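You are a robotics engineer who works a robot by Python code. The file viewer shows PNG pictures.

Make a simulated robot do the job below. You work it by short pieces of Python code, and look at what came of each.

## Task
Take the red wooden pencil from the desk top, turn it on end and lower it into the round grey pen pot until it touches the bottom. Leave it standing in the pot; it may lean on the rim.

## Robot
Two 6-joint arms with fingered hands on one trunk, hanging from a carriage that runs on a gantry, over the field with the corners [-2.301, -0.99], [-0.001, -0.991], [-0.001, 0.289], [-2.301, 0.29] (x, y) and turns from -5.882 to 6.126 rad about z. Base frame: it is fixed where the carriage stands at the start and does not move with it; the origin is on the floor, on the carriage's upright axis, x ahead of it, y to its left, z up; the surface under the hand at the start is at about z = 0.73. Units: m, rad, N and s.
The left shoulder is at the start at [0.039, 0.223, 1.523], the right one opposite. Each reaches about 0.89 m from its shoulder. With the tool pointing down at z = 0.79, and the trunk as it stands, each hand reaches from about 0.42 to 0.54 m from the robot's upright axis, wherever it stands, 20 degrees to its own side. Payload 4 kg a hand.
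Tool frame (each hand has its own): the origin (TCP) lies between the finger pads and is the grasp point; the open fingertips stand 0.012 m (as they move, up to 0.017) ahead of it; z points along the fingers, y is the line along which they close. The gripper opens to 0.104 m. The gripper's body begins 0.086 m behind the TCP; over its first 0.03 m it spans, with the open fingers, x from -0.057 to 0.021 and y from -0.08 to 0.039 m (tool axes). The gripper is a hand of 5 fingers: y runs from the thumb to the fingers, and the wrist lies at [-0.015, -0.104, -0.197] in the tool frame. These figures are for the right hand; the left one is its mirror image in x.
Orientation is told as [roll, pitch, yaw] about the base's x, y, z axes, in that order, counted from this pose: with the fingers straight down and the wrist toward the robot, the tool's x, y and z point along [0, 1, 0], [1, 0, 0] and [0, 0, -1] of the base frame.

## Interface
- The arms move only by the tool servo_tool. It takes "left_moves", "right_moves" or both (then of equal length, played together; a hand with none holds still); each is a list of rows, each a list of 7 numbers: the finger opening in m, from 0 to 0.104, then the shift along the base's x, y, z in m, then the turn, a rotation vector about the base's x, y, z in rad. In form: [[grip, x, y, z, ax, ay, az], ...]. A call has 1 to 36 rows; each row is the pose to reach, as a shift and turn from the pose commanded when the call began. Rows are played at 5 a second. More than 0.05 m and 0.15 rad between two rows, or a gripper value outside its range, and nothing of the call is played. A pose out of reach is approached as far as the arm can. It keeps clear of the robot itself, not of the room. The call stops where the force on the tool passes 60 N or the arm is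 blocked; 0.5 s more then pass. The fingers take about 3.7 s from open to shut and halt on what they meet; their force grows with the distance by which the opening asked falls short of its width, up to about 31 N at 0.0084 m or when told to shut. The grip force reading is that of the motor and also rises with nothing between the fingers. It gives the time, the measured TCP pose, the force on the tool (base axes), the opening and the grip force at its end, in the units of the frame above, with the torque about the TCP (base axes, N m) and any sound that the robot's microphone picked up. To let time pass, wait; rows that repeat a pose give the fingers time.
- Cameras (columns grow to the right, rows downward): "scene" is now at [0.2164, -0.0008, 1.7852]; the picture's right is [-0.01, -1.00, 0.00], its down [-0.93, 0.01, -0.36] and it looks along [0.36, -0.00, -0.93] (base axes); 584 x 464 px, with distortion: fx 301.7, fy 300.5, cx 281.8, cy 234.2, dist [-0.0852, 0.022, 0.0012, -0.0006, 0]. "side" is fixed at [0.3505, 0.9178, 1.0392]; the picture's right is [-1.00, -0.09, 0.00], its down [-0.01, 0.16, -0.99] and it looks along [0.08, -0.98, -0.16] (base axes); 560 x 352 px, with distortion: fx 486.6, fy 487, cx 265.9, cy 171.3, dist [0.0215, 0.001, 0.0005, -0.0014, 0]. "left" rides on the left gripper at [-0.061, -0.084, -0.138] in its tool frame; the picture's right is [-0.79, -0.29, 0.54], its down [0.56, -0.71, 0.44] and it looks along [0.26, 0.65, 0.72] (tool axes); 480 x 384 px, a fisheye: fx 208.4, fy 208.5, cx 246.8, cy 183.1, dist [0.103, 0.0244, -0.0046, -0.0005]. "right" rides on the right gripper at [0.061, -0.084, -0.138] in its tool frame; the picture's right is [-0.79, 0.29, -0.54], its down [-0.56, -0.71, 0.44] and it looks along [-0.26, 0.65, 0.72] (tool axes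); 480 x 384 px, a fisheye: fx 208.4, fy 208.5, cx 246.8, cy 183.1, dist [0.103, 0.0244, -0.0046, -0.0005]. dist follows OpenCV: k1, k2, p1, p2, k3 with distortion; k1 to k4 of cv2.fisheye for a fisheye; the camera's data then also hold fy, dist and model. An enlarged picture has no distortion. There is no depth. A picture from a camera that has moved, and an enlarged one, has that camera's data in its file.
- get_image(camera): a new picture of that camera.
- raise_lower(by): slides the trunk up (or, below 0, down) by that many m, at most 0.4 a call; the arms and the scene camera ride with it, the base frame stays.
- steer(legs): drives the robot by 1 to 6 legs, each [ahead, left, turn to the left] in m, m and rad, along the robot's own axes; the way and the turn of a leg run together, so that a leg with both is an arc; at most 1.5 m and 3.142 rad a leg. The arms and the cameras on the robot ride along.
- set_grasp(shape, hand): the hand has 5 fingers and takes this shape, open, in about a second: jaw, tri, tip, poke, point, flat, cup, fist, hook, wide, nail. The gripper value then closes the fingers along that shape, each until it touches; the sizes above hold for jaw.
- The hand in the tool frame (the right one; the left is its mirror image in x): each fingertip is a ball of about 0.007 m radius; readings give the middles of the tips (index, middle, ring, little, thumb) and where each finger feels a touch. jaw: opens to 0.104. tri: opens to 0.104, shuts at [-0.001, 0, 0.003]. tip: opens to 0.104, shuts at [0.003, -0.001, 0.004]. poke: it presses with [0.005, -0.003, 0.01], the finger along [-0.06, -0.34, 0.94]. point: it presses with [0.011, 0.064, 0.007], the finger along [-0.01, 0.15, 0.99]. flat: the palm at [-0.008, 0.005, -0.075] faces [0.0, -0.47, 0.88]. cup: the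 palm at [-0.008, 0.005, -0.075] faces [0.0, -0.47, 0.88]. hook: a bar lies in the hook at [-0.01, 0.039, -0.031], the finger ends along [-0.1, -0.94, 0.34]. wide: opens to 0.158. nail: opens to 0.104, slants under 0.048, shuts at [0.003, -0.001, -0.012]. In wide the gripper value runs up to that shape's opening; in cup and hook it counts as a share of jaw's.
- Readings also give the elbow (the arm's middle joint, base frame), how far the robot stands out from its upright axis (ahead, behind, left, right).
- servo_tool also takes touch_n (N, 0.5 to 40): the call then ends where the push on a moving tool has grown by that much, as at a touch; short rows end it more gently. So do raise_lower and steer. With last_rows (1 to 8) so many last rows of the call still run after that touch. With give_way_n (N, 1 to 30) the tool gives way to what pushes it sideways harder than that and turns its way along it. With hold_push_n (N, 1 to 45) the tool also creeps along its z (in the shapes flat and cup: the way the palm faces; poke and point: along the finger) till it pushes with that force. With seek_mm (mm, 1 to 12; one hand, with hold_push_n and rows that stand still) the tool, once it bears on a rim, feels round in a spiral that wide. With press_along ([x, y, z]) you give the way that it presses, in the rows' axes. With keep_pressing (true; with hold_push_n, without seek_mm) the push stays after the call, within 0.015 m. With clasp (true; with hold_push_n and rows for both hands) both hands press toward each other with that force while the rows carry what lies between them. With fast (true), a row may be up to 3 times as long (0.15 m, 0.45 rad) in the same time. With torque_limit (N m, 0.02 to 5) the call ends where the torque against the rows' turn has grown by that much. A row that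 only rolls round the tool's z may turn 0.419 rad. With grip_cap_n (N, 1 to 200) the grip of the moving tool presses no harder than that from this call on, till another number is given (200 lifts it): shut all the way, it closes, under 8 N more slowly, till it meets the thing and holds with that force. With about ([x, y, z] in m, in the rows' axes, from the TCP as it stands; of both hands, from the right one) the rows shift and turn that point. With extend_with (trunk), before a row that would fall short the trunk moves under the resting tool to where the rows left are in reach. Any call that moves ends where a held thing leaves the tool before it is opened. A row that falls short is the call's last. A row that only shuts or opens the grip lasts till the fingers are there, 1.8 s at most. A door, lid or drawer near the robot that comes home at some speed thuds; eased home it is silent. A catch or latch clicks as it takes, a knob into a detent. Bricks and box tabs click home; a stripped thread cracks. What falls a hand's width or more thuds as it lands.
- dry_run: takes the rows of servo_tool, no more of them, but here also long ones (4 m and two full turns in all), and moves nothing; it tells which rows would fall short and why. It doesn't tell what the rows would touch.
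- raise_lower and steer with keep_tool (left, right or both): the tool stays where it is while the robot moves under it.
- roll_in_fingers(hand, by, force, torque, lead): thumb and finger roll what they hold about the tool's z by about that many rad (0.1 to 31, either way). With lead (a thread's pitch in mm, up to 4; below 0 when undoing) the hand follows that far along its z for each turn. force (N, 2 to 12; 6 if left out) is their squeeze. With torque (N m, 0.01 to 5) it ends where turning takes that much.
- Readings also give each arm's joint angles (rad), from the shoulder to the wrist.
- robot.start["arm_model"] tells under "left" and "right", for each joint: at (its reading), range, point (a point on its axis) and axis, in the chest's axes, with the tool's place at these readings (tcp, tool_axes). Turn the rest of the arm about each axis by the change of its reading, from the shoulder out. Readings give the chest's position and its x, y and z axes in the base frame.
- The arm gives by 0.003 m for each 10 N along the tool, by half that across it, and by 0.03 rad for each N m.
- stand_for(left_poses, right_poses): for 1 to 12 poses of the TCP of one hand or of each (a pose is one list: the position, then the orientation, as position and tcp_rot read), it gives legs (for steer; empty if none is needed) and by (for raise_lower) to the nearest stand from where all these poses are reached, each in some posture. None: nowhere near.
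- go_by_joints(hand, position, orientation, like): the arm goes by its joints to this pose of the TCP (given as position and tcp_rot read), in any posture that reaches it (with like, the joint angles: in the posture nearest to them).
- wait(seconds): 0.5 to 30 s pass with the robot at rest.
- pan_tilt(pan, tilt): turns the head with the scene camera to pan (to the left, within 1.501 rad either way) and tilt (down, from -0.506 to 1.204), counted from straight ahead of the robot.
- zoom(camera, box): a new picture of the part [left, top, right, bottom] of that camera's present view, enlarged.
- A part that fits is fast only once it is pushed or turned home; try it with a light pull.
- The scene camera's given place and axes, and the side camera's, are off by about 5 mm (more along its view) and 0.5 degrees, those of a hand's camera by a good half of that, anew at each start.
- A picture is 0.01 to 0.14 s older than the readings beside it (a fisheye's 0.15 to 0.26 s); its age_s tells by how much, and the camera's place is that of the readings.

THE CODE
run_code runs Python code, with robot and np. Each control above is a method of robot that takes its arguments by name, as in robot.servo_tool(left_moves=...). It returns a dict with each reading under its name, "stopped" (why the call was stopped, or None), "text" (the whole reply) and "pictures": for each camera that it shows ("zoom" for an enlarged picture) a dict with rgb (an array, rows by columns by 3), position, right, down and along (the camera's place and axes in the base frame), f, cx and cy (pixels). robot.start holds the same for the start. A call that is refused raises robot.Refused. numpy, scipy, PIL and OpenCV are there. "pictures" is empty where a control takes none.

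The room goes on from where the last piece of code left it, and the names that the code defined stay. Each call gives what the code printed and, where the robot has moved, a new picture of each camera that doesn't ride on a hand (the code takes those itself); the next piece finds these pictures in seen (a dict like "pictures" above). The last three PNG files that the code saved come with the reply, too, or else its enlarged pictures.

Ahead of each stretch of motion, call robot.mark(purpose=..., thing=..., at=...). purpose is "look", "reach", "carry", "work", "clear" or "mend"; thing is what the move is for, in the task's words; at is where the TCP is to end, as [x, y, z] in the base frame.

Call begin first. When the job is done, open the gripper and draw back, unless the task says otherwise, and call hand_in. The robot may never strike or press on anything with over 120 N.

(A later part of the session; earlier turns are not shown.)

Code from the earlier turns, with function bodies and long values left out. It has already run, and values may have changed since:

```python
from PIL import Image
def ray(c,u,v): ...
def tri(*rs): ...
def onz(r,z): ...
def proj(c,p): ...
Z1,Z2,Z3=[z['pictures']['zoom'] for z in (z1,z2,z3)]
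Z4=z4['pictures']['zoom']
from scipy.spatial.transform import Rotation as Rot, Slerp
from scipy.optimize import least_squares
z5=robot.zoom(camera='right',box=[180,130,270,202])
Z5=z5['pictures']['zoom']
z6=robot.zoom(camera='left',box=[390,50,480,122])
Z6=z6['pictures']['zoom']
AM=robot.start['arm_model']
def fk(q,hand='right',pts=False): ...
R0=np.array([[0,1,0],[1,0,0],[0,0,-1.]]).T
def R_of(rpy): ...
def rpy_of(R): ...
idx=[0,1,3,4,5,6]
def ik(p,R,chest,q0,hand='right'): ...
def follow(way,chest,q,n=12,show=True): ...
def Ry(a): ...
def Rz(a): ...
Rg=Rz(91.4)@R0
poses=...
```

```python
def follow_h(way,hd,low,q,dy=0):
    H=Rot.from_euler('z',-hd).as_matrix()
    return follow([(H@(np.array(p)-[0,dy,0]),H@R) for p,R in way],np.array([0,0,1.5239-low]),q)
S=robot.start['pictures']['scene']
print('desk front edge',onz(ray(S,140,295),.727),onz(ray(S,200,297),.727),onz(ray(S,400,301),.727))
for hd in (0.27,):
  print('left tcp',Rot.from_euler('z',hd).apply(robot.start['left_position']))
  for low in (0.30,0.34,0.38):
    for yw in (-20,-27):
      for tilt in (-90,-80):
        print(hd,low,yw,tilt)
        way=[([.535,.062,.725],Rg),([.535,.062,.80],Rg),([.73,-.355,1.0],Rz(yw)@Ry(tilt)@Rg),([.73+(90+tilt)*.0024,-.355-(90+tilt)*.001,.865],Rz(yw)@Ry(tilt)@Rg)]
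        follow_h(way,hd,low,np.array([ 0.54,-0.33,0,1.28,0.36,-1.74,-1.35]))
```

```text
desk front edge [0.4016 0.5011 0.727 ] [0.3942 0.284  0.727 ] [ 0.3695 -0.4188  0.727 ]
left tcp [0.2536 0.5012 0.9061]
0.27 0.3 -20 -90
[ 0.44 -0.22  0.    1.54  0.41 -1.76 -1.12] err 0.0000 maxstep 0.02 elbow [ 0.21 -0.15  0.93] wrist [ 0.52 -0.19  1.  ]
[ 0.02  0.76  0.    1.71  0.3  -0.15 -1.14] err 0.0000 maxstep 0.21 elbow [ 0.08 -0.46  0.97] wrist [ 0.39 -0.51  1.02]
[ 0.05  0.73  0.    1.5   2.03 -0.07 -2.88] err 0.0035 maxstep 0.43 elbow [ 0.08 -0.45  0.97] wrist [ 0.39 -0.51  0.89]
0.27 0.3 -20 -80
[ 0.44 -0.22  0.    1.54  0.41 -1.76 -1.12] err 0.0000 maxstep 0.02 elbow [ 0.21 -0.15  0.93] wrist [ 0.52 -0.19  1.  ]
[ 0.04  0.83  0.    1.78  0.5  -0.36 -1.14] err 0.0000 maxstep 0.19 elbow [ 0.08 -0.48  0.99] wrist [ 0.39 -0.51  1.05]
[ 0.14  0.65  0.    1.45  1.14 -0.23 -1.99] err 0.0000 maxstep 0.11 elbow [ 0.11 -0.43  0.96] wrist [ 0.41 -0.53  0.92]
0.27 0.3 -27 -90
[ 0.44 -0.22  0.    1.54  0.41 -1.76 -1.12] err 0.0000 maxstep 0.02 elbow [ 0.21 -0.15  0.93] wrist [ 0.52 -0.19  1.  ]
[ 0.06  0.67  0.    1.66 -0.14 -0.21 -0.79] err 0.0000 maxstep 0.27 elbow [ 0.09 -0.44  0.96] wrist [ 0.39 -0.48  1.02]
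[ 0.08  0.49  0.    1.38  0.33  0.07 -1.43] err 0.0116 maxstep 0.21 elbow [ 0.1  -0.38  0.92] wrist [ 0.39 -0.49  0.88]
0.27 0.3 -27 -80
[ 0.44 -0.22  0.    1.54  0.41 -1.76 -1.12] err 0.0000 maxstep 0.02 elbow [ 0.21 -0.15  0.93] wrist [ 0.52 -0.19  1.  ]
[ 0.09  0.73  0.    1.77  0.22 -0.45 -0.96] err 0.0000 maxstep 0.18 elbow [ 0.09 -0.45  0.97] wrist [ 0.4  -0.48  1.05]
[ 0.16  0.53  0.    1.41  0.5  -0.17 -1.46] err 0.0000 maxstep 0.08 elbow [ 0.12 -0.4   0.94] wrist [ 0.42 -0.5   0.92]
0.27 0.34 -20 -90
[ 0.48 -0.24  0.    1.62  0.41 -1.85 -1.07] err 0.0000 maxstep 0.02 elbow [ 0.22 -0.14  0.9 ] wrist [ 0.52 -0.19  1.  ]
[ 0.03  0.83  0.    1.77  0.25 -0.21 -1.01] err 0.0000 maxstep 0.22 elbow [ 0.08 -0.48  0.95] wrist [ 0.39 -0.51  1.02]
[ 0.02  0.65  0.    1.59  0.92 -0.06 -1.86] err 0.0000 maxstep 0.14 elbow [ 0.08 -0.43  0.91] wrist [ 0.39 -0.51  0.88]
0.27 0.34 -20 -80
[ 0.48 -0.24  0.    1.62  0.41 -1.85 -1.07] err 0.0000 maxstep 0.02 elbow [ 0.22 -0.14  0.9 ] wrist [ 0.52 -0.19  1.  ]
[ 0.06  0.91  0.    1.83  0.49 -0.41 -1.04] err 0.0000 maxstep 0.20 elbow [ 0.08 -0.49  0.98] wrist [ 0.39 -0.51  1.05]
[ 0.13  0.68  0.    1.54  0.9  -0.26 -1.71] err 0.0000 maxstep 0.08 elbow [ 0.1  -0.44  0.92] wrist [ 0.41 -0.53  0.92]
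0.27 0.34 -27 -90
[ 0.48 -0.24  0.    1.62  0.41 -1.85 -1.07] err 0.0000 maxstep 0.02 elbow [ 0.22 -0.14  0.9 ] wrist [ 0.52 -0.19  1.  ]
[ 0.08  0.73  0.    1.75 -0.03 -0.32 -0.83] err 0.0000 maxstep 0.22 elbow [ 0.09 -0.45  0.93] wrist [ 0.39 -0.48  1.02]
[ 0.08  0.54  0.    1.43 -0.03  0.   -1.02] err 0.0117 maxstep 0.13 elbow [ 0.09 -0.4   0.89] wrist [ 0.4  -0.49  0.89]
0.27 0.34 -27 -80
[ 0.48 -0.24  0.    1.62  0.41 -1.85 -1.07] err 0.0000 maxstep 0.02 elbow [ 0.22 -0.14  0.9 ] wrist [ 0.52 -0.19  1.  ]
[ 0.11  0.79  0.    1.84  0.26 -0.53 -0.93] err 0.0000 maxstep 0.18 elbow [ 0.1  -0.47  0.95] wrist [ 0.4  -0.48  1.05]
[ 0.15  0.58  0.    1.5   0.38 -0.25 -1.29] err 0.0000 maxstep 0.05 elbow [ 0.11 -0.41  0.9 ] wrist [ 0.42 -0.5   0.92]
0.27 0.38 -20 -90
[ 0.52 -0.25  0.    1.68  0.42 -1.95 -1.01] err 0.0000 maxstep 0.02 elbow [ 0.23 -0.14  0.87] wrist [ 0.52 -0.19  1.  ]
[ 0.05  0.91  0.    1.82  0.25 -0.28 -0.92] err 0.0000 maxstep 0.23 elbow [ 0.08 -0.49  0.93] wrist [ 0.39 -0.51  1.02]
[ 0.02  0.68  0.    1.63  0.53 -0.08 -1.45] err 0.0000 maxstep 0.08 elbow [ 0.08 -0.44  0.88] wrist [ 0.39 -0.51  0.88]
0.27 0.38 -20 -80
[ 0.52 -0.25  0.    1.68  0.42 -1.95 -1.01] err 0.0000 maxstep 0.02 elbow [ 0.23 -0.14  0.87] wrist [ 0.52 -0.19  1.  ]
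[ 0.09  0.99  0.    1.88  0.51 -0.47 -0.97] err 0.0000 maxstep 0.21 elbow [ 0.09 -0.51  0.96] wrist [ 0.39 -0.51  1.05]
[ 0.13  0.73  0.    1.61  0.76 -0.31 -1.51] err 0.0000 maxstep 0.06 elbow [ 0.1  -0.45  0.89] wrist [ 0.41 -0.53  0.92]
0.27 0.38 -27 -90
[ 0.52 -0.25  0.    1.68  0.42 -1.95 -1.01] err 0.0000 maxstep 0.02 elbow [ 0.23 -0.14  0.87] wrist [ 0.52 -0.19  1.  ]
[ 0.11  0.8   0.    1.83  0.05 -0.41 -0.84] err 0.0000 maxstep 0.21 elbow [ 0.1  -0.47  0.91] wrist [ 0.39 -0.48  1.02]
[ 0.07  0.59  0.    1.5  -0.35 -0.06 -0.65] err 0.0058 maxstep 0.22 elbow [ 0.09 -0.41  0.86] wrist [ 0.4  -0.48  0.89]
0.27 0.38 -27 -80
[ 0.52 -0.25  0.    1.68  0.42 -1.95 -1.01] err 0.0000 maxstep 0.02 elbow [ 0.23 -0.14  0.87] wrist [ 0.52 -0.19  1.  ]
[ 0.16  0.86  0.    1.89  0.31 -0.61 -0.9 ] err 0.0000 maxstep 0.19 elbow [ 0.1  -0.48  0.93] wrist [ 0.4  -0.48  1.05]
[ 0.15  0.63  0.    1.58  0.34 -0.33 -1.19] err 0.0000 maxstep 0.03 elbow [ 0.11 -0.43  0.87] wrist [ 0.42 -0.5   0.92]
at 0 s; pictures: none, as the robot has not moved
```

```python
for hd in (0.27,):
  for low in (0.27,0.30):
    for yw in (0,-6):
      for tilt in (-90,-80):
        print(hd,low,yw,tilt)
        way=[([.535,.062,.725],Rg),([.535,.062,.80],Rg),([.73,-.355,1.0],Rz(yw)@Ry(tilt)@Rg),([.73+(90+tilt)*.0024,-.355,.865],Rz(yw)@Ry(tilt)@Rg)]
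        follow_h(way,hd,low,np.array([ 0.54,-0.33,0,1.28,0.36,-1.74,-1.35]))
H=Rot.from_euler('z',.27).as_matrix()
follow_h([(H@np.array(robot.start['right_position']),H@R0),([.535,.062,.79],Rg),([.535,.062,.725],Rg)],.27,.29,np.array([ 0.4431,0.4388,0.,2.1434,0.4533,-1.8874,0.2446]))
```

```text
0.27 0.27 0 -90
[ 0.43 -0.21  0.    1.47  0.42 -1.68 -1.16] err 0.0000 maxstep 0.02 elbow [ 0.21 -0.15  0.96] wrist [ 0.52 -0.19  1.  ]
[ 0.09  1.05  0.    1.47  2.46 -0.46 -3.  ] err 0.0054 maxstep 0.60 elbow [ 0.09 -0.52  1.09] wrist [ 0.39 -0.58  1.02]
[ 0.16  0.8   0.    1.27  2.19 -0.56 -3.  ] err 0.0431 maxstep 0.03 elbow [ 0.11 -0.47  1.02] wrist [ 0.4  -0.57  0.92]
0.27 0.27 0 -80
[ 0.43 -0.21  0.    1.47  0.42 -1.68 -1.16] err 0.0000 maxstep 0.02 elbow [ 0.21 -0.15  0.96] wrist [ 0.52 -0.19  1.  ]
[ 0.08  1.08  0.    1.57  2.1  -0.45 -2.52] err 0.0000 maxstep 0.46 elbow [ 0.08 -0.53  1.09] wrist [ 0.4  -0.59  1.05]
[ 0.32  0.76  0.    1.03  2.14 -0.74 -3.  ] err 0.0007 maxstep 0.06 elbow [ 0.15 -0.46  1.03] wrist [ 0.42 -0.59  0.92]
0.27 0.27 -6 -90
[ 0.43 -0.21  0.    1.47  0.42 -1.68 -1.16] err 0.0000 maxstep 0.02 elbow [ 0.21 -0.15  0.96] wrist [ 0.52 -0.19  1.  ]
[ 0.04  1.05  0.    1.56  2.47 -0.29 -3.  ] err 0.0000 maxstep 1.02 elbow [ 0.08 -0.52  1.08] wrist [ 0.39 -0.56  1.02]
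[ 0.12  0.78  0.    1.34  2.18 -0.41 -3.  ] err 0.0348 maxstep 0.03 elbow [ 0.1  -0.46  1.01] wrist [ 0.39 -0.55  0.92]
0.27 0.27 -6 -80
[ 0.43 -0.21  0.    1.47  0.42 -1.68 -1.16] err 0.0000 maxstep 0.02 elbow [ 0.21 -0.15  0.96] wrist [ 0.52 -0.19  1.  ]
[ 0.02  1.04  0.    1.69  1.69 -0.3  -2.14] err 0.0000 maxstep 0.43 elbow [ 0.07 -0.52  1.08] wrist [ 0.39 -0.56  1.05]
[ 0.25  0.75  0.    1.17  2.08 -0.56 -2.91] err 0.0000 maxstep 0.07 elbow [ 0.13 -0.46  1.02] wrist [ 0.42 -0.57  0.92]
0.27 0.3 0 -90
[ 0.44 -0.22  0.    1.54  0.41 -1.76 -1.12] err 0.0000 maxstep 0.02 elbow [ 0.21 -0.15  0.93] wrist [ 0.52 -0.19  1.  ]
[ 0.07  1.12  0.    1.52  2.54 -0.43 -3.  ] err 0.0006 maxstep 0.61 elbow [ 0.08 -0.53  1.08] wrist [ 0.39 -0.58  1.02]
[ 0.15  0.85  0.    1.31  2.24 -0.55 -3.  ] err 0.0329 maxstep 0.03 elbow [ 0.1  -0.48  1.  ] wrist [ 0.4  -0.57  0.91]
0.27 0.3 0 -80
[ 0.44 -0.22  0.    1.54  0.41 -1.76 -1.12] err 0.0000 maxstep 0.02 elbow [ 0.21 -0.15  0.93] wrist [ 0.52 -0.19  1.  ]
[ 0.07  1.15  0.    1.62  2.08 -0.42 -2.43] err 0.0000 maxstep 0.48 elbow [ 0.08 -0.54  1.08] wrist [ 0.4  -0.59  1.05]
[ 0.28  0.8   0.    1.16  2.11 -0.69 -2.88] err 0.0000 maxstep 0.05 elbow [ 0.13 -0.47  1.  ] wrist [ 0.42 -0.59  0.92]
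0.27 0.3 -6 -90
[ 0.44 -0.22  0.    1.54  0.41 -1.76 -1.12] err 0.0000 maxstep 0.02 elbow [ 0.21 -0.15  0.93] wrist [ 0.52 -0.19  1.  ]
[ 0.02  1.13  0.    1.63  2.43 -0.23 -2.89] err 0.0000 maxstep 1.14 elbow [ 0.07 -0.53  1.08] wrist [ 0.39 -0.56  1.02]
[ 0.1   0.83  0.    1.38  2.23 -0.39 -3.  ] err 0.0249 maxstep 0.04 elbow [ 0.09 -0.48  1.  ] wrist [ 0.39 -0.55  0.91]
0.27 0.3 -6 -80
[ 0.44 -0.22  0.    1.54  0.41 -1.76 -1.12] err 0.0000 maxstep 0.02 elbow [ 0.21 -0.15  0.93] wrist [ 0.52 -0.19  1.  ]
[ 0.01  1.09  0.    1.74  1.59 -0.28 -1.98] err 0.0000 maxstep 0.38 elbow [ 0.07 -0.53  1.07] wrist [ 0.39 -0.56  1.05]
[ 0.21  0.79  0.    1.29  1.99 -0.5  -2.75] err 0.0000 maxstep 0.07 elbow [ 0.12 -0.47  0.99] wrist [ 0.42 -0.57  0.92]
[ 0.43 -0.22  0.    1.5   0.42 -1.7  -1.15] err 0.0000 maxstep 0.12 elbow [ 0.21 -0.15  0.94] wrist [ 0.52 -0.19  0.99]
[ 0.42 -0.19  0.    1.31  0.44 -1.53 -1.24] err 0.0000 maxstep 0.02 elbow [ 0.2  -0.16  0.94] wrist [ 0.52 -0.19  0.92]
at 0 s; pictures: none, as the robot has not moved
```

```python
import time
rg=np.array(AM['right']['range'])
def marg(q):
    m=min(np.min((q-rg[:,0])[idx]*np.array([1,3,.6,1,1,1])),np.min((rg[:,1]-q)[idx]),abs(q[5])*.6)
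    return m
res=[];t0=time.time()
for hd,dys in ((0,(.07,.1)),(.14,(0,.04)),(.22,(-.03,0)),(.27,(-.05,-.02))):
  for dy in dys:
    for low in (.28,.32,.36):
      H=Rot.from_euler('z',-hd).as_matrix();ch=np.array([0,0,1.5239-low])
      def sol(p,R,q0):
          q,e=ik(H@(np.array(p)-[0,dy,0]),H@R,ch,q0);return q,(marg(q) if e<1e-4 else -1)
      qa,ma=sol([.535,.062,.78],Rg,[.44,-.22,0,1.5,.4,-1.7,-1.1])
      for yw in (-10,-17,-24,-31):
          qb,mb=sol([.745,-.36,.99],Rz(yw)@Ry(-82)@Rg,[.4,.5,0,1.5,.8,-.6,-1.8])
          qc,mc=sol([.745,-.36,.865],Rz(yw)@Ry(-82)@Rg,qb)
          res.append((round(min(ma,mb,mc),2),hd,dy,low,yw,np.round(qa,2),np.round(qb,2),np.round(qc,2)))
res.sort(key=lambda r:-r[0])
for hd in (0,.14,.22,.27):
    for r in [r for r in res if r[1]==hd][:3]: print(*r)
print(time.time()-t0)
```

```text
0.2 0 0.1 0.28 -31 [ 0.53 -0.28  0.    1.25  0.41 -1.71 -1.38] [ 0.52  0.4   0.    1.37  0.77 -0.5  -1.89] [ 0.53  0.38  0.    1.04  1.42 -0.34 -2.61]
0.19 0 0.07 0.28 -24 [ 0.54 -0.34  0.    1.21  0.35 -1.67 -1.38] [ 0.51  0.41  0.    1.41  0.96 -0.57 -2.05] [ 0.53  0.39  0.    1.05  1.53 -0.46 -2.72]
0.19 0 0.07 0.28 -31 [ 0.54 -0.34  0.    1.21  0.35 -1.67 -1.38] [ 0.5   0.33  0.    1.42  0.65 -0.51 -1.83] [ 0.5   0.32  0.    1.11  1.22 -0.31 -2.45]
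0.27 0.14 0.04 0.28 -17 [ 0.47 -0.26  0.    1.35  0.4  -1.68 -1.28] [ 0.32  0.66  0.    1.55  1.17 -0.48 -1.99] [ 0.35  0.59  0.    1.2   1.75 -0.44 -2.73]
0.23 0.14 0.04 0.32 -10 [ 0.49 -0.28  0.    1.45  0.39 -1.78 -1.22] [ 0.37  0.77  0.    1.55  1.43 -0.59 -2.13] [ 0.37  0.66  0.    1.24  1.8  -0.59 -2.7 ]
0.23 0.14 0.04 0.32 -17 [ 0.49 -0.28  0.    1.45  0.39 -1.78 -1.22] [ 0.34  0.7   0.    1.61  1.08 -0.53 -1.85] [ 0.31  0.61  0.    1.35  1.51 -0.43 -2.44]
0.25 0.22 -0.03 0.28 -10 [ 0.48 -0.32  0.    1.31  0.33 -1.6  -1.21] [ 0.2   0.72  0.    1.67  1.19 -0.45 -1.94] [ 0.23  0.62  0.    1.34  1.76 -0.42 -2.68]
0.25 0.22 0 0.32 -10 [ 0.47 -0.28  0.    1.48  0.37 -1.75 -1.16] [ 0.21  0.86  0.    1.69  1.27 -0.44 -1.88] [ 0.21  0.73  0.    1.41  1.74 -0.42 -2.55]
0.19 0.22 -0.03 0.32 -10 [ 0.5  -0.34  0.    1.41  0.31 -1.7  -1.16] [ 0.23  0.77  0.    1.73  1.1  -0.49 -1.79] [ 0.2   0.65  0.    1.48  1.53 -0.4  -2.39]
0.2 0.27 -0.05 0.28 -10 [ 0.47 -0.3   0.    1.33  0.33 -1.58 -1.17] [ 0.12  0.76  0.    1.73  1.05 -0.37 -1.77] [ 0.15  0.66  0.    1.42  1.72 -0.34 -2.59]
0.19 0.27 -0.05 0.32 -10 [ 0.49 -0.33  0.    1.43  0.31 -1.69 -1.13] [ 0.14  0.82  0.    1.78  0.96 -0.41 -1.61] [ 0.12  0.68  0.    1.55  1.44 -0.32 -2.26]
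0.19 0.27 -0.02 0.28 -10 [ 0.44 -0.25  0.    1.4   0.38 -1.63 -1.18] [ 0.09  0.86  0.    1.69  1.25 -0.32 -1.88] [ 0.16  0.73  0.    1.35  1.97 -0.37 -2.78]
2.2242372035980225
at 0 s; pictures: none, as the robot has not moved
```

```python
robot.mark(purpose='reach',thing='red wooden pencil',at=[0.538,0.062,0.725])
r=robot.steer(legs=[[0,0,0.23]])
print(r['text'])
lp=np.array(r['left_position']);RL=R_of(r['left_tcp_rot'])
front=max((lp+RL@np.array([x,.074,0]))[0] for x in (-.024,.061));print('left fingers front x',front)
if r['stopped'] is None and front<0.365:
    r=robot.raise_lower(by=-0.31,keep_tool='right')
    print(r['text'])
```

```text
clock: 1.3
left_position: [0.2722, 0.4907, 0.906]
left_tcp_rot: [0.0, 0.0, 0.232]
left_ft_force: [-0.6, -1.6, 0.2]
left_moment: [0.02, 0.02, 0.04]
left_gripper_width: 0.1036
left_gripper_force: 0.1
left_shape: jaw
left_fingertips: [[-0.0114, 0.0581, 0.0033], [0.0098, 0.0592, 0.004], [0.0315, 0.059, 0.0005], [0.0552, 0.0547, -0.0176], [-0.0002, -0.0587, 0.0025]]
left_joint angles: [-0.276, 0.401, 0.0, 1.583, 0.394, -0.661, 0.009]
left_elbow: [-0.0994, 0.344, 1.2108]
right_position: [0.5777, -0.2282, 1.0019]
right_tcp_rot: [0.0, 0.001, 0.231]
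right_ft_force: [0.5, -0.2, 0.5]
right_moment: [0.01, 0.02, -0.01]
right_gripper_width: 0.1036
right_gripper_force: 0.1
right_shape: jaw
right_fingertips: [[0.0113, 0.0581, 0.0029], [-0.0106, 0.059, 0.0038], [-0.0307, 0.0586, -0.0001], [-0.0553, 0.0547, -0.0175], [0.0004, -0.0588, 0.0022]]
right_joint angles: [0.079, 0.237, 0.0, 1.611, 0.23, -1.044, 0.01]
right_elbow: [0.1626, -0.2709, 1.1918]
trunk travel left (down, up): [-0.696, 0.104]
robot x, y, heading: [-0.0021, -0.0003, 0.23]
stands out: [0.587, 0.094, 0.478, 0.418]
chest position: [0.0, -0.0004, 1.5239]
chest axes: [[0.9735, 0.2288, 0.0], [-0.2288, 0.9735, -0.0001], [0.0, 0.0001, 1.0]]
head pan, tilt: [-0.012, 1.201]
left fingers front x 0.3497356140545599
clock: 6.4
left_position: [0.2733, 0.4916, 0.5954]
left_tcp_rot: [0.0, 0.0, 0.232]
left_ft_force: [0.6, 0.3, -0.9]
left_moment: [0.04, 0.01, -0.01]
left_gripper_width: 0.1036
left_gripper_force: 0.1
left_shape: jaw
left_fingertips: [[-0.0114, 0.0581, 0.0033], [0.0098, 0.0592, 0.004], [0.0315, 0.059, 0.0005], [0.0552, 0.0547, -0.0176], [-0.0002, -0.0587, 0.0025]]
left_joint angles: [-0.276, 0.401, 0.0, 1.585, 0.393, -0.663, 0.01]
left_elbow: [-0.0982, 0.3453, 0.8997]
right_position: [0.5781, -0.2286, 1.0032]
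right_tcp_rot: [0.0, 0.001, 0.231]
right_ft_force: [-0.3, 0.5, -0.1]
right_moment: [-0.04, 0.03, -0.02]
right_gripper_width: 0.1036
right_gripper_force: 0.1
right_shape: jaw
right_fingertips: [[0.0113, 0.0581, 0.0029], [-0.0106, 0.059, 0.0038], [-0.0307, 0.0586, -0.0001], [-0.0553, 0.0547, -0.0175], [0.0004, -0.0588, 0.0022]]
right_joint angles: [0.471, 0.449, 0.0, 2.149, 0.471, -1.916, 0.255]
right_elbow: [0.2896, -0.3141, 0.9516]
trunk travel left (down, up): [-0.386, 0.414]
robot x, y, heading: [-0.0022, -0.0003, 0.23]
stands out: [0.587, 0.094, 0.478, 0.442]
chest position: [-0.0009, -0.0005, 1.2139]
chest axes: [[0.9734, 0.229, 0.0], [-0.229, 0.9734, 0.0], [0.0, 0.0, 1.0]]
head pan, tilt: [-0.012, 1.201]
at 6 s; pictures: scene, side
```

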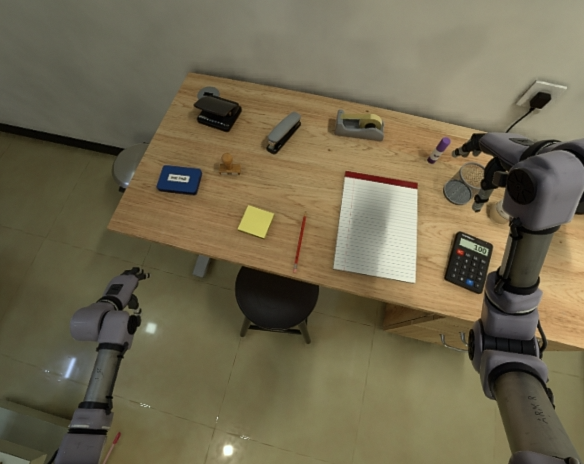

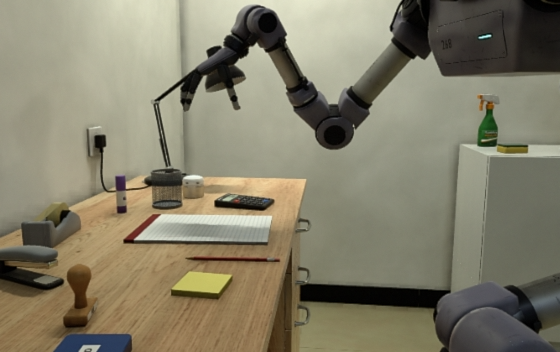

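```python
def zoom_at(cam,p,half,c=None):
    if c is None: c=robot.get_image(camera=cam)['pictures'][cam]
    u,v=proj(c,p);h,w=c['rgb'].shape[:2]
    b=[int(max(0,u-half)),int(max(0,v-half)),int(min(w,u+half)),int(min(h,v+half))]
    return robot.zoom(camera=cam,box=b)['pictures']['zoom']
Z7=zoom_at('scene',[.485,.06,.73],42)
Z8=zoom_at('right',[.485,.06,.73],55)
Z9=zoom_at('right',[.73,-.355,.79],40)
print(Z7['rgb'].shape,Z8['rgb'].shape,Z9['rgb'].shape)
```

```text
(462, 584, 3) (480, 480, 3) (480, 480, 3)
at 6 s; pictures: 014_zoom.png, 016_zoom.png, 018_zoom.png
```

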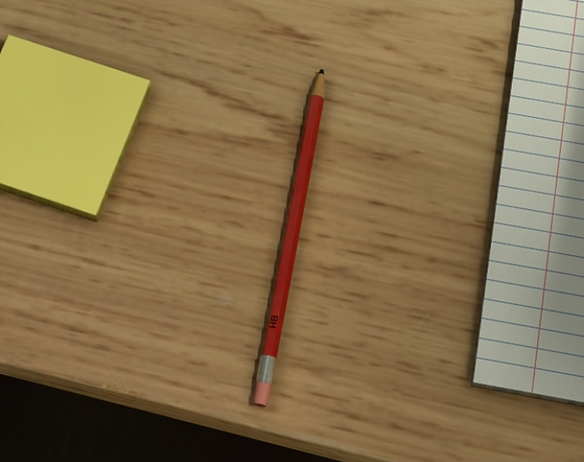

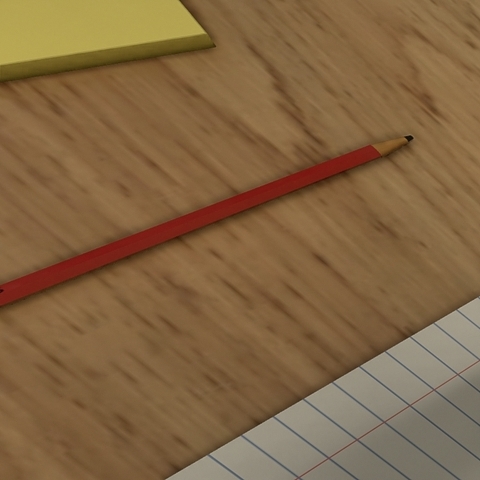

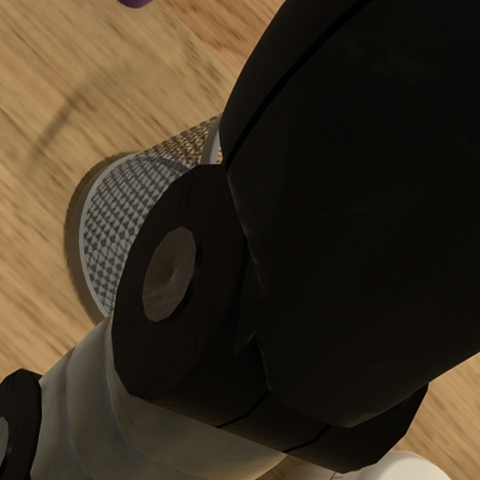

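```python
print('tip',tri(ray(Z1,281,64),ray(Z3,49,155),ray(Z6,85,235.5),ray(Z7,322,69.5),ray(Z8,413.5,137)))
print('cone',tri(ray(Z1,281.5,94),ray(Z3,88,155),ray(Z6,108,242),ray(Z7,317,96),ray(Z8,376,151.5)))
print('ferrule',tri(ray(Z1,285,377),ray(Z3,430,161.5),ray(Z6,390,317),ray(Z7,269.5,356)))
print('scene only',onz(ray(Z7,317,96),.732),onz(ray(Z7,269.5,356),.734), 'right only',onz(ray(Z8,413.5,137),.731))
def pose(r): return np.array(r['right_position']),R_of(r['right_tcp_rot'])
def ease(s): return s*s*(3-2*s)
def bez(P,s):
    P=[np.array(p,float) for p in P]
    while len(P)>1: P=[a*(1-s)+b*s for a,b in zip(P[:-1],P[1:])]
    return P[0]
def rows_to(p0,Ra,ctrl,Rb,g0,g1,n):
    rv=Rot.from_matrix(Rb@Ra.T).as_rotvec();out=[]
    for i in range(1,n+1):
        s=ease(i/n)
        out.append([float(x) for x in [g0+(g1-g0)*i/n,*(bez([p0]+list(ctrl),s)-p0),*(rv*s)]])
    return out
def steps(rows):
    a=np.diff(np.vstack([np.zeros(7),rows]),axis=0)
    return np.linalg.norm(a[:,1:4],axis=1).max(),np.linalg.norm(a[:,4:],axis=1).max()
p0,Ra=pose(r)
rows=rows_to(p0,Ra,[[.55,.03,.88],[.541,.062,.765]],Rg,.1,.02,18)
print(steps(rows))
def row_for(p,R,g=.02): return [float(x) for x in [g,*(np.array(p)-p0),*Rot.from_matrix(R@Ra.T).as_rotvec()]]
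Rf=Rz(-12)@Ry(-84)@Rg
print(robot.dry_run(right_moves=rows+[row_for([.541,.062,.722],Rg),row_for([.541,.062,.79],Rg),row_for([.745,-.36,1.0],Rf),row_for([.745,-.36,.86],Rf)])['text'])
```

```text
tip (array([0.5742, 0.064 , 0.7311]), [0.003663929436300842, 0.0013639324603113643, 0.002617284234929601, 0.002058579112085488, 0.0031939668602671786])
cone (array([0.5584, 0.0636, 0.7313]), [0.0032354979159262367, 0.0012383782428558308, 0.001964241526448305, 0.0015642870362284488, 0.002781670871576662])
ferrule (array([0.4216, 0.0589, 0.73  ]), [0.0018588816888792678, 0.0005796935021668551, 0.0008628152073868015, 0.0005633194278538755])
scene only [0.5573 0.0622 0.732 ] [0.4209 0.0585 0.734 ] right only [0.5765 0.067  0.731 ]
(np.float64(0.034906931933637614), np.float64(0.11321809364960694))
right hand would fall short: row 11, 12, 13, 14, 15, 16, 17, 18, 19, 20 (row 11: the arm would meet the robot's body; short by 0.012 m and 0.052 rad; another posture of the arm reaches the last pose; with extend_with the robot looks for a place from which the rows are in reach)
right fingertips at the last pose, as now bent (base frame): [[0.759, -0.305, 0.847], [0.763, -0.304, 0.868], [0.761, -0.303, 0.889], [0.745, -0.303, 0.915], [0.735, -0.419, 0.861]]
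at 6 s; pictures: scene, side
```

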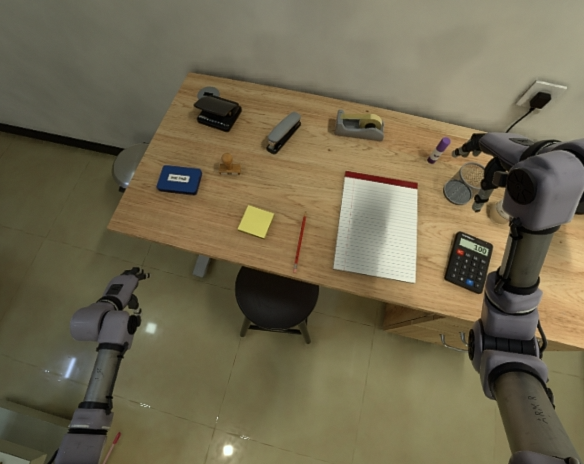

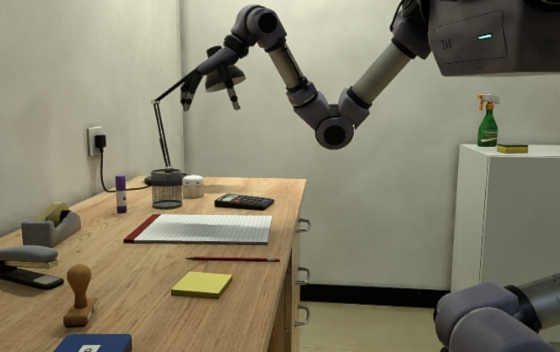

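```python
hd=.231;H=Rot.from_euler('z',-hd).as_matrix();ch=np.array([0,0,1.2139])
def qof(p,R,q0,dy=0,dx=0,dz=0): return ik(H@(np.array(p)-[dx,dy,dz]),H@R,ch,q0)
q=np.array(r['right_joint angles'])
for i,w in enumerate(rows):
    q,e=qof(p0+w[1:4],Rot.from_rotvec(w[4:]).as_matrix()@Ra,q);print(i+1,np.round(q,2),round(e,4))
for y in (-.06,-.03,0,.02,.04,.062):
    t=robot.dry_run(right_moves=[row_for([.541,-.1,.80],Rg),row_for([.541,y,.765],Rg),row_for([.541,y,.722],Rg)])['text']
    print(y,np.round(qof([.541,y,.765],Rg,q)[0],2),t.split('\n')[0])
poses=[[.541,.062,.722,*rpy_of(Rg)],[.541,.062,.78,*rpy_of(Rg)]]
print(robot.stand_for(right_poses=[[float(x) for x in p] for p in poses])['text'])
poses+=[[.745,-.36,1.0,*rpy_of(Rf)],[.745,-.36,.86,*rpy_of(Rf)]]
print(robot.stand_for(right_poses=[[float(x) for x in p] for p in poses])['text'])
```

```text
1 [ 0.47  0.43  0.    2.15  0.46 -1.92  0.24] 0.0
2 [ 0.47  0.37  0.    2.15  0.42 -1.93  0.19] 0.0
3 [ 0.47  0.3   0.    2.14  0.38 -1.93  0.11] 0.0
4 [ 0.46  0.2   0.    2.13  0.32 -1.92  0.01] 0.0
5 [ 0.45  0.1   0.    2.1   0.27 -1.91 -0.1 ] 0.0
6 [ 0.44  0.01  0.    2.07  0.23 -1.88 -0.21] 0.0
7 [ 0.42 -0.07  0.    2.02  0.21 -1.85 -0.33] 0.0
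8 [ 0.41 -0.14  0.    1.97  0.2  -1.82 -0.44] 0.0
9 [ 0.4  -0.19  0.    1.91  0.21 -1.78 -0.56] 0.0
10 [ 0.4  -0.22  0.    1.84  0.23 -1.76 -0.66] 0.0
11 [ 0.4  -0.24  0.    1.77  0.25 -1.73 -0.76] 0.0
12 [ 0.41 -0.25  0.    1.69  0.28 -1.71 -0.86] 0.0
13 [ 0.42 -0.26  0.    1.62  0.31 -1.7  -0.94] 0.0
14 [ 0.43 -0.26  0.    1.55  0.34 -1.69 -1.02] 0.0
15 [ 0.45 -0.26  0.    1.5   0.36 -1.68 -1.09] 0.0
16 [ 0.46 -0.25  0.    1.45  0.38 -1.68 -1.14] 0.0
17 [ 0.47 -0.25  0.    1.42  0.39 -1.68 -1.18] 0.0
18 [ 0.47 -0.25  0.    1.41  0.39 -1.68 -1.19] 0.0
-0.06 [ 0.38  0.04  0.    1.59  0.68 -1.77 -1.17] every row is in reach
-0.03 [ 0.4  -0.04  0.    1.56  0.6  -1.76 -1.18] every row is in reach
0 [ 0.42 -0.11  0.    1.52  0.53 -1.74 -1.18] every row is in reach
0.02 [ 0.44 -0.16  0.    1.49  0.48 -1.72 -1.19] every row is in reach
0.04 [ 0.45 -0.2   0.    1.45  0.44 -1.7  -1.19] every row is in reach
0.062 [ 0.47 -0.25  0.    1.41  0.39 -1.68 -1.19] every row is in reach
legs: []
by: -0.1
legs: []
by: -0.1
at 6 s; pictures: scene, side
```

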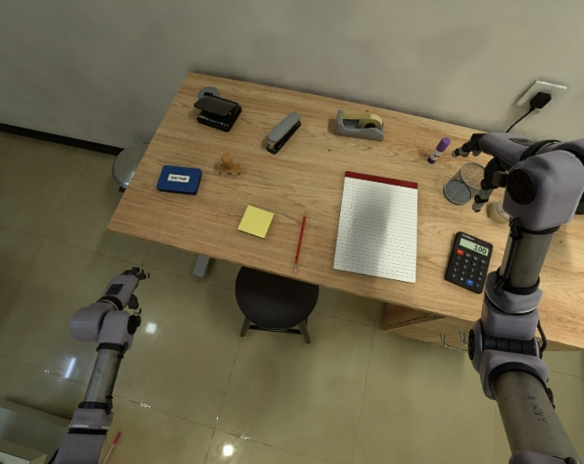

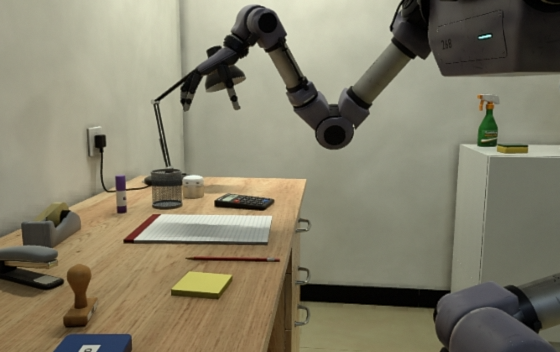

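```python
rows=rows_to(p0,Ra,[[.565,-.10,.84],[.541,.063,.765]],Rg,.1,.02,18)
print(steps(rows))
print(robot.dry_run(right_moves=rows+[row_for([.541,.063,.722],Rg),row_for([.541,.063,.76],Rg),row_for([.541,.063,.79],Rg),row_for([.745,-.36,1.0],Rf),row_for([.745,-.36,.86],Rf)])['text'])
for x,y in ((.541,.068),(.541,.075),(.541,.085),(.535,.063),(.53,.063)):
    print(x,y,robot.dry_run(right_moves=rows+[row_for([x,y,.722],Rg),row_for([x,y,.74],Rg),row_for([x,y,.76],Rg),row_for([x,y,.79],Rg)])['text'].split('\n')[0])
```

```text
(np.float64(0.03159785769582445), np.float64(0.11321809364960694))
every row is in reach
right fingertips at the last pose, as now bent (base frame): [[0.759, -0.305, 0.847], [0.763, -0.304, 0.868], [0.761, -0.303, 0.889], [0.745, -0.303, 0.915], [0.735, -0.419, 0.861]]
0.541 0.068 right hand would fall short: row 22 (row 22: the arm would meet the robot's body; short by 0.023 m and 0.0 rad; another posture of the arm reaches the last pose; with extend_with the robot looks for a place from which the rows are in reach)
0.541 0.075 right hand would fall short: row 21, 22 (row 21: the arm would meet the robot's body; short by 0.019 m and 0.0 rad; another posture of the arm reaches the last pose; with extend_with the robot looks for a place from which the rows are in reach)
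0.541 0.085 right hand would fall short: row 19, 20, 21, 22 (row 19: the arm would meet the robot's body; short by 0.026 m and 0.0 rad; another posture of the arm reaches the last pose; with extend_with the robot looks for a place from which the rows are in reach)
0.535 0.063 right hand would fall short: row 21, 22 (row 21: the arm would meet the robot's body; short by 0.011 m and 0.0 rad; another posture of the arm reaches the last pose; with extend_with the robot looks for a place from which the rows are in reach)
0.53 0.063 right hand would fall short: row 19, 20, 21, 22 (row 19: the arm would meet the robot's body; short by 0.01 m and 0.0 rad; another posture of the arm reaches the last pose; with extend_with the robot looks for a place from which the rows are in reach)
at 6 s; pictures: scene, side
```

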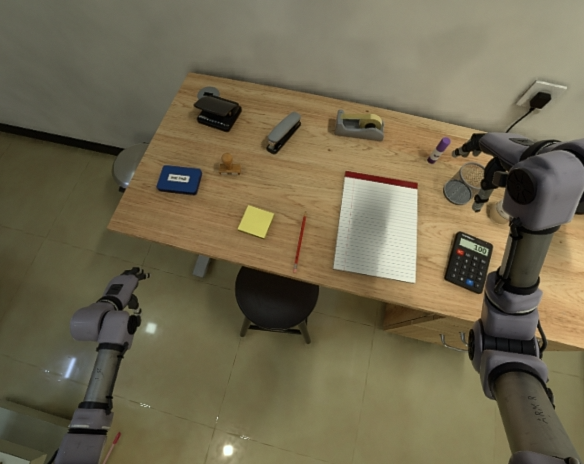

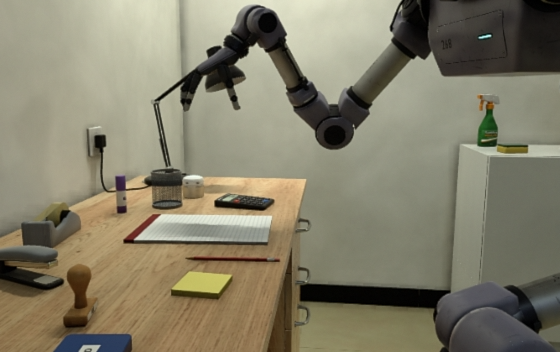

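```python
robot.mark(purpose='reach',thing='red wooden pencil',at=[0.541,0.063,0.725])
r=robot.set_grasp(shape='nail',hand='right')
p0,Ra=pose(r)
rows=rows_to(p0,Ra,[[.565,-.10,.835],[.541,.063,.755]],Rg,.1,.019,18)
r=robot.servo_tool(right_moves=rows)
def show(r):
    print('stopped:',r['stopped'])
    print('\n'.join(l for l in r['text'].split('\n') if not l.startswith(('left_','stands','chest axes','head','trunk'))))
show(r)
print(r['pictures'].keys())
c=robot.get_image(camera='right')['pictures']['right']
Z10=zoom_at('right',[.535,.063,.742],50,c)
Z11=zoom_at('side',[.51,.063,.76],45)
Image.fromarray(c['rgb']).save('a.png');Image.fromarray(Z10['rgb']).save('b.png');Image.fromarray(Z11['rgb']).save('c.png')
```

```text
stopped: None
clock: 11.4
right_position: [0.5405, 0.0628, 0.7551]
right_tcp_rot: [-0.001, 0.002, 1.594]
right_ft_force: [-0.1, 0.4, -0.3]
right_moment: [-0.01, 0.02, 0.0]
right_gripper_width: 0.0218
right_gripper_force: 1.3
right_shape: nail
right_fingertips: [[0.0068, 0.0147, -0.0128], [-0.0102, -0.0044, -0.0468], [-0.026, -0.0063, -0.0544], [-0.0418, -0.0099, -0.0623], [0.0006, -0.0178, -0.0133]]
right_joint angles: [0.471, -0.248, 0.0, 1.377, 0.393, -1.646, -1.199]
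right_elbow: [0.2425, -0.0862, 0.9293]
right joints allow a turn about the tool's z of: [0.0, -1.047]
robot x, y, heading: [-0.0022, -0.0003, 0.23]
chest position: [-0.001, -0.0005, 1.2139]
dict_keys([])
at 11 s; pictures: scene, side, a.png, b.png, c.png
```

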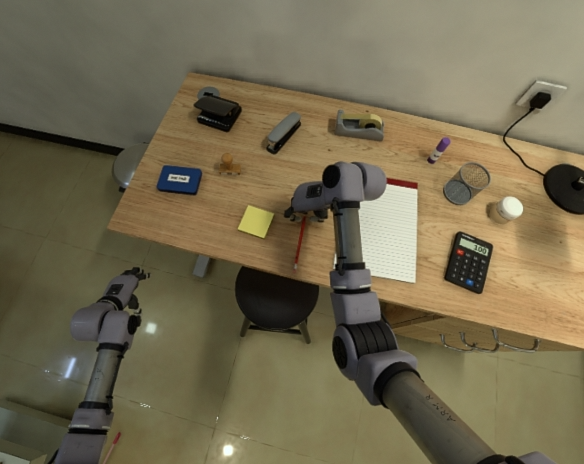

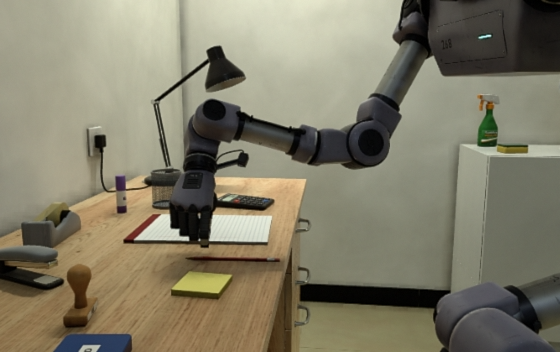

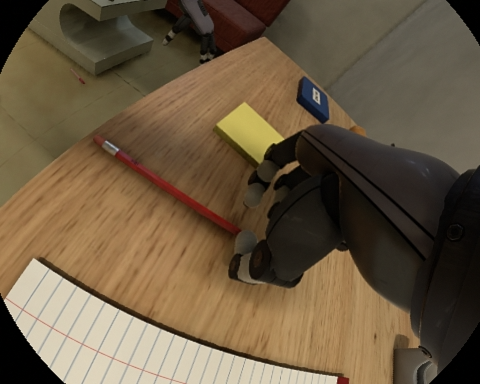

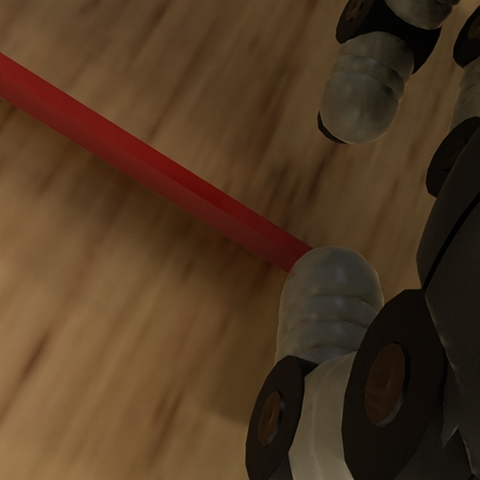

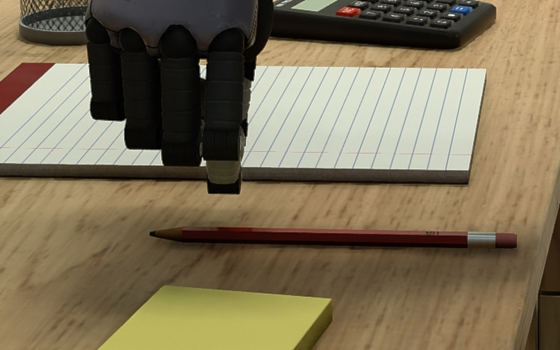

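```python
p0,Ra=pose(r)
ft=[p0+Ra@np.array(f) for f in r['right_fingertips']]
print('tips',ft[0],ft[4],'mid',(ft[0]+ft[4])/2)
print('proj hand',proj(Z10,ft[0]),proj(Z10,ft[4]),'side',proj(Z11,ft[0]),proj(Z11,ft[4]))
def redmask(im):
    im=im.astype(float);return (im[...,0]>2.0*im[...,1])&(im[...,0]>40)
m=redmask(Z10['rgb'])
for u in (20,100,180,260):
    vs=np.nonzero(m[:,u])[0];v=(vs.min()+vs.max())/2
    print(u,vs.min(),vs.max(),[onz(ray(Z10,u,v),z) for z in (.730,.733)])
Z12=zoom_at('right',[.42,.059,.731],25,c)
Z13=zoom_at('scene',[.53,.063,.75],30,seen['scene'])
print(proj(Z13,ft[0]),proj(Z13,ft[4]))
```

```text
tips [0.5333 0.0774 0.7679] [0.5403 0.045  0.7684] mid [0.5368 0.0612 0.7681]
proj hand [342.8313 115.8569] [317.6417 294.2499] side [227.0824 168.1462] [226.7919 146.2628]
20 65 109 [array([0.4857, 0.0682, 0.73  ]), array([0.4856, 0.0666, 0.733 ])]
100 115 158 [array([0.5033, 0.0687, 0.73  ]), array([0.5029, 0.067 , 0.733 ])]
180 165 207 [array([0.5219, 0.0691, 0.73  ]), array([0.5211, 0.0675, 0.733 ])]
260 215 269 [array([0.542 , 0.0684, 0.73  ]), array([0.5409, 0.0667, 0.733 ])]
[261.7007 197.935 ] [360.0944 197.8203]
at 11 s; pictures: 044_zoom.png, 045_zoom.png
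```

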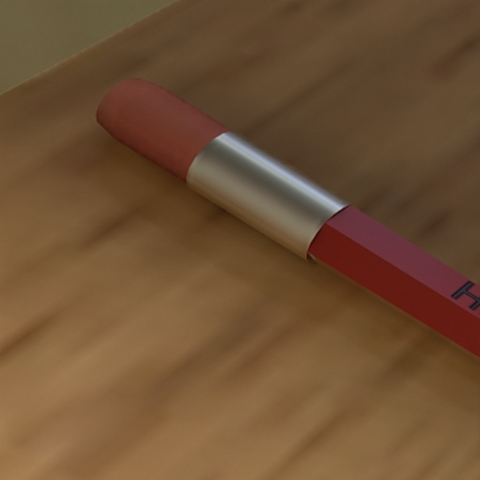

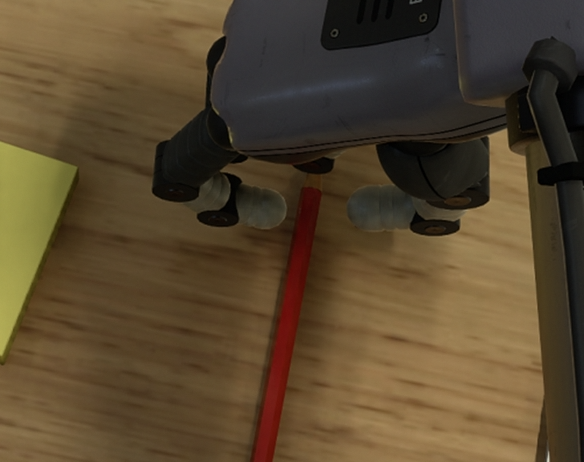

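```python
robot.mark(purpose='reach',thing='red wooden pencil',at=[0.542,0.0657,0.724])
g=.019
r=robot.servo_tool(right_moves=[[g,.0005,.0015,-.007,0,0,0],[g,.001,.0027,-.015,0,0,0],[g,.001,.0027,-.021,0,0,0],[g,.001,.0027,-.025,0,0,0]],touch_n=4)
show(r)
r=robot.servo_tool(right_moves=[[g,0,0,0,0,0,0]]*4,hold_push_n=3)
show(r)
c=robot.get_image(camera='right')['pictures']['right']
Z10=zoom_at('right',[.535,.064,.735],40,c)
Z11=zoom_at('side',[.51,.063,.745],45)
Z13=zoom_at('scene',[.53,.063,.735],30)
```

```text
stopped: None
clock: 12.8
right_position: [0.5415, 0.0664, 0.7303]
right_tcp_rot: [0.001, 0.002, 1.594]
right_ft_force: [0.1, -0.3, -0.7]
right_moment: [0.0, 0.02, 0.0]
right_gripper_width: 0.0198
right_gripper_force: 0.1
right_shape: nail
right_fingertips: [[0.0067, 0.0156, -0.0115], [-0.0102, -0.0044, -0.0468], [-0.026, -0.0063, -0.0544], [-0.0418, -0.0099, -0.0623], [-0.0005, -0.0179, -0.0125]]
right_joint angles: [0.469, -0.239, 0.0, 1.299, 0.398, -1.574, -1.229]
right_elbow: [0.247, -0.0895, 0.9292]
right joints allow a turn about the tool's z of: [0.0, -0.873]
robot x, y, heading: [-0.0022, -0.0003, 0.23]
chest position: [-0.001, -0.0005, 1.2139]
stopped: None
clock: 13.9
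right_position: [0.5429, 0.0664, 0.7245]
right_tcp_rot: [-0.001, 0.002, 1.592]
right_ft_force: [0.0, 0.2, 0.4]
right_mean force: [-0.13, -0.11, -0.02]
right_moment: [0.0, 0.0, 0.02]
right_gripper_width: 0.0198
right_gripper_force: 0.0
right_shape: nail
right_fingertips: [[0.0067, 0.0156, -0.0115], [-0.0102, -0.0044, -0.0468], [-0.026, -0.0063, -0.0544], [-0.0418, -0.0099, -0.0623], [-0.0005, -0.0179, -0.0125]]
right_joint angles: [0.471, -0.237, 0.0, 1.281, 0.401, -1.559, -1.236]
right_elbow: [0.2463, -0.0885, 0.9274]
right joints allow a turn about the tool's z of: [0.0, -0.873]
robot x, y, heading: [-0.0022, -0.0003, 0.23]
chest position: [-0.001, -0.0005, 1.2139]
at 14 s; pictures: scene, side, 049_zoom.png, 051_zoom.png, 053_zoom.png
```

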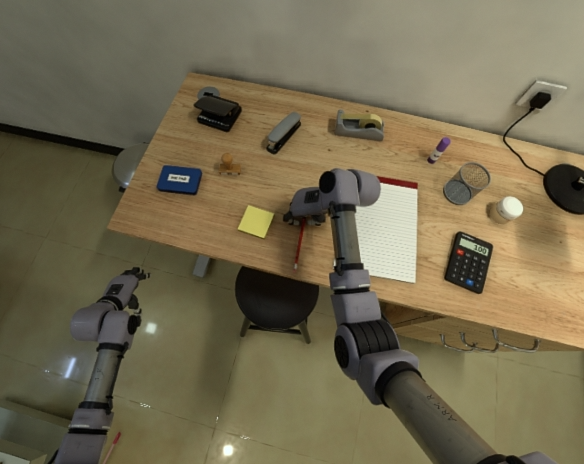

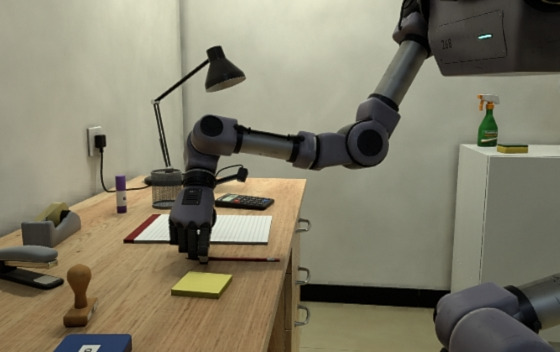

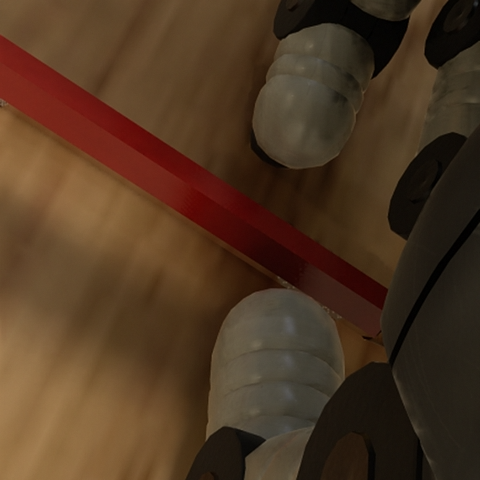

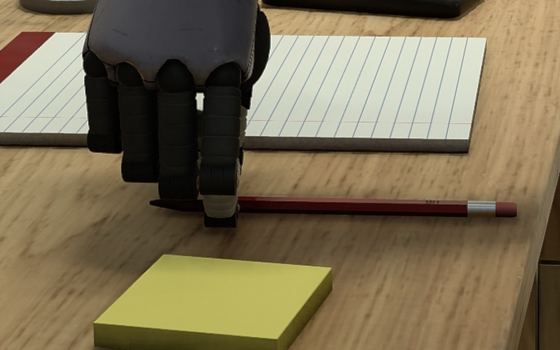

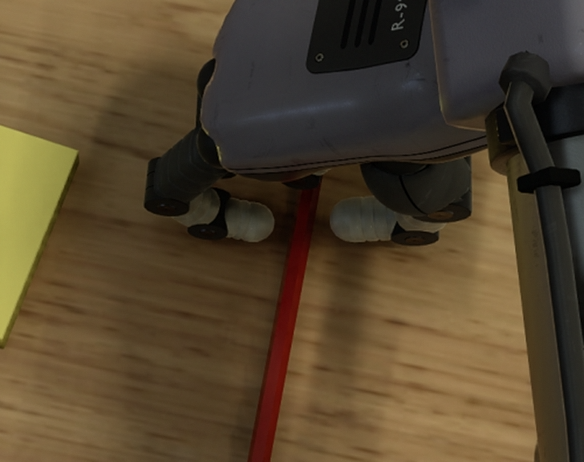

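```python
r=robot.servo_tool(right_moves=[[g,0,0,0,0,0,0]]*4,hold_push_n=3)
show(r)
if r['right_ft_force'][2]>1.2 or r['right_mean force'][2]>1.2:
    r=robot.servo_tool(right_moves=[[0,0,0,0,0,0,0]]*3,hold_push_n=3,grip_cap_n=5)
    show(r)
c=robot.get_image(camera='right')['pictures']['right']
Z10=zoom_at('right',[.535,.064,.735],40,c)
Z11=zoom_at('side',[.51,.063,.745],45)
Z13=zoom_at('scene',[.53,.063,.735],30)
```

```text
stopped: None
clock: 14.8
right_position: [0.5433, 0.0663, 0.724]
right_tcp_rot: [-0.002, 0.002, 1.592]
right_ft_force: [1.3, -0.1, 1.8]
right_mean force: [-0.63, -0.3, 2.26]
right_moment: [0.02, 0.01, -0.02]
right_gripper_width: 0.0202
right_gripper_force: 0.1
right_shape: nail
right_fingertips: [[0.0067, 0.0156, -0.0115], [-0.0102, -0.0044, -0.0468], [-0.026, -0.0063, -0.0544], [-0.0418, -0.0099, -0.0623], [0.0005, -0.0168, -0.0132]]
right_touch: [[0.008, 0.0147, -0.0059], -, -, -, [0.0048, -0.013, -0.005]]
right_joint angles: [0.471, -0.237, 0.0, 1.281, 0.401, -1.557, -1.237]
right_elbow: [0.2463, -0.0885, 0.9274]
right joints allow a turn about the tool's z of: [0.0, -0.873]
robot x, y, heading: [-0.0022, -0.0003, 0.23]
chest position: [-0.0008, -0.0004, 1.2139]
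stopped: None
clock: 16.8
right_position: [0.5432, 0.066, 0.7243]
right_tcp_rot: [-0.001, 0.002, 1.592]
right_ft_force: [-0.4, -0.3, 2.7]
right_mean force: [-0.13, 0.4, 2.65]
right_moment: [0.0, -0.01, 0.01]
right_gripper_width: 0.0035
right_gripper_force: 4.8
right_shape: nail
right_fingertips: [[0.0058, 0.0068, -0.0121], [-0.0095, -0.0041, -0.0539], [-0.0258, -0.0073, -0.062], [-0.0425, -0.0097, -0.0674], [0.0009, -0.0104, -0.0139]]
right_touch: [[0.0062, 0.0023, -0.0102], -, -, -, [0.0019, -0.0051, -0.0112]]
right_joint angles: [0.471, -0.237, 0.0, 1.278, 0.401, -1.555, -1.237]
right_elbow: [0.2463, -0.0885, 0.9274]
right joints allow a turn about the tool's z of: [0.0, -0.873]
robot x, y, heading: [-0.0022, -0.0003, 0.23]
chest position: [-0.0008, -0.0005, 1.214]
at 17 s; pictures: scene, side, 058_zoom.png, 060_zoom.png, 062_zoom.png
```

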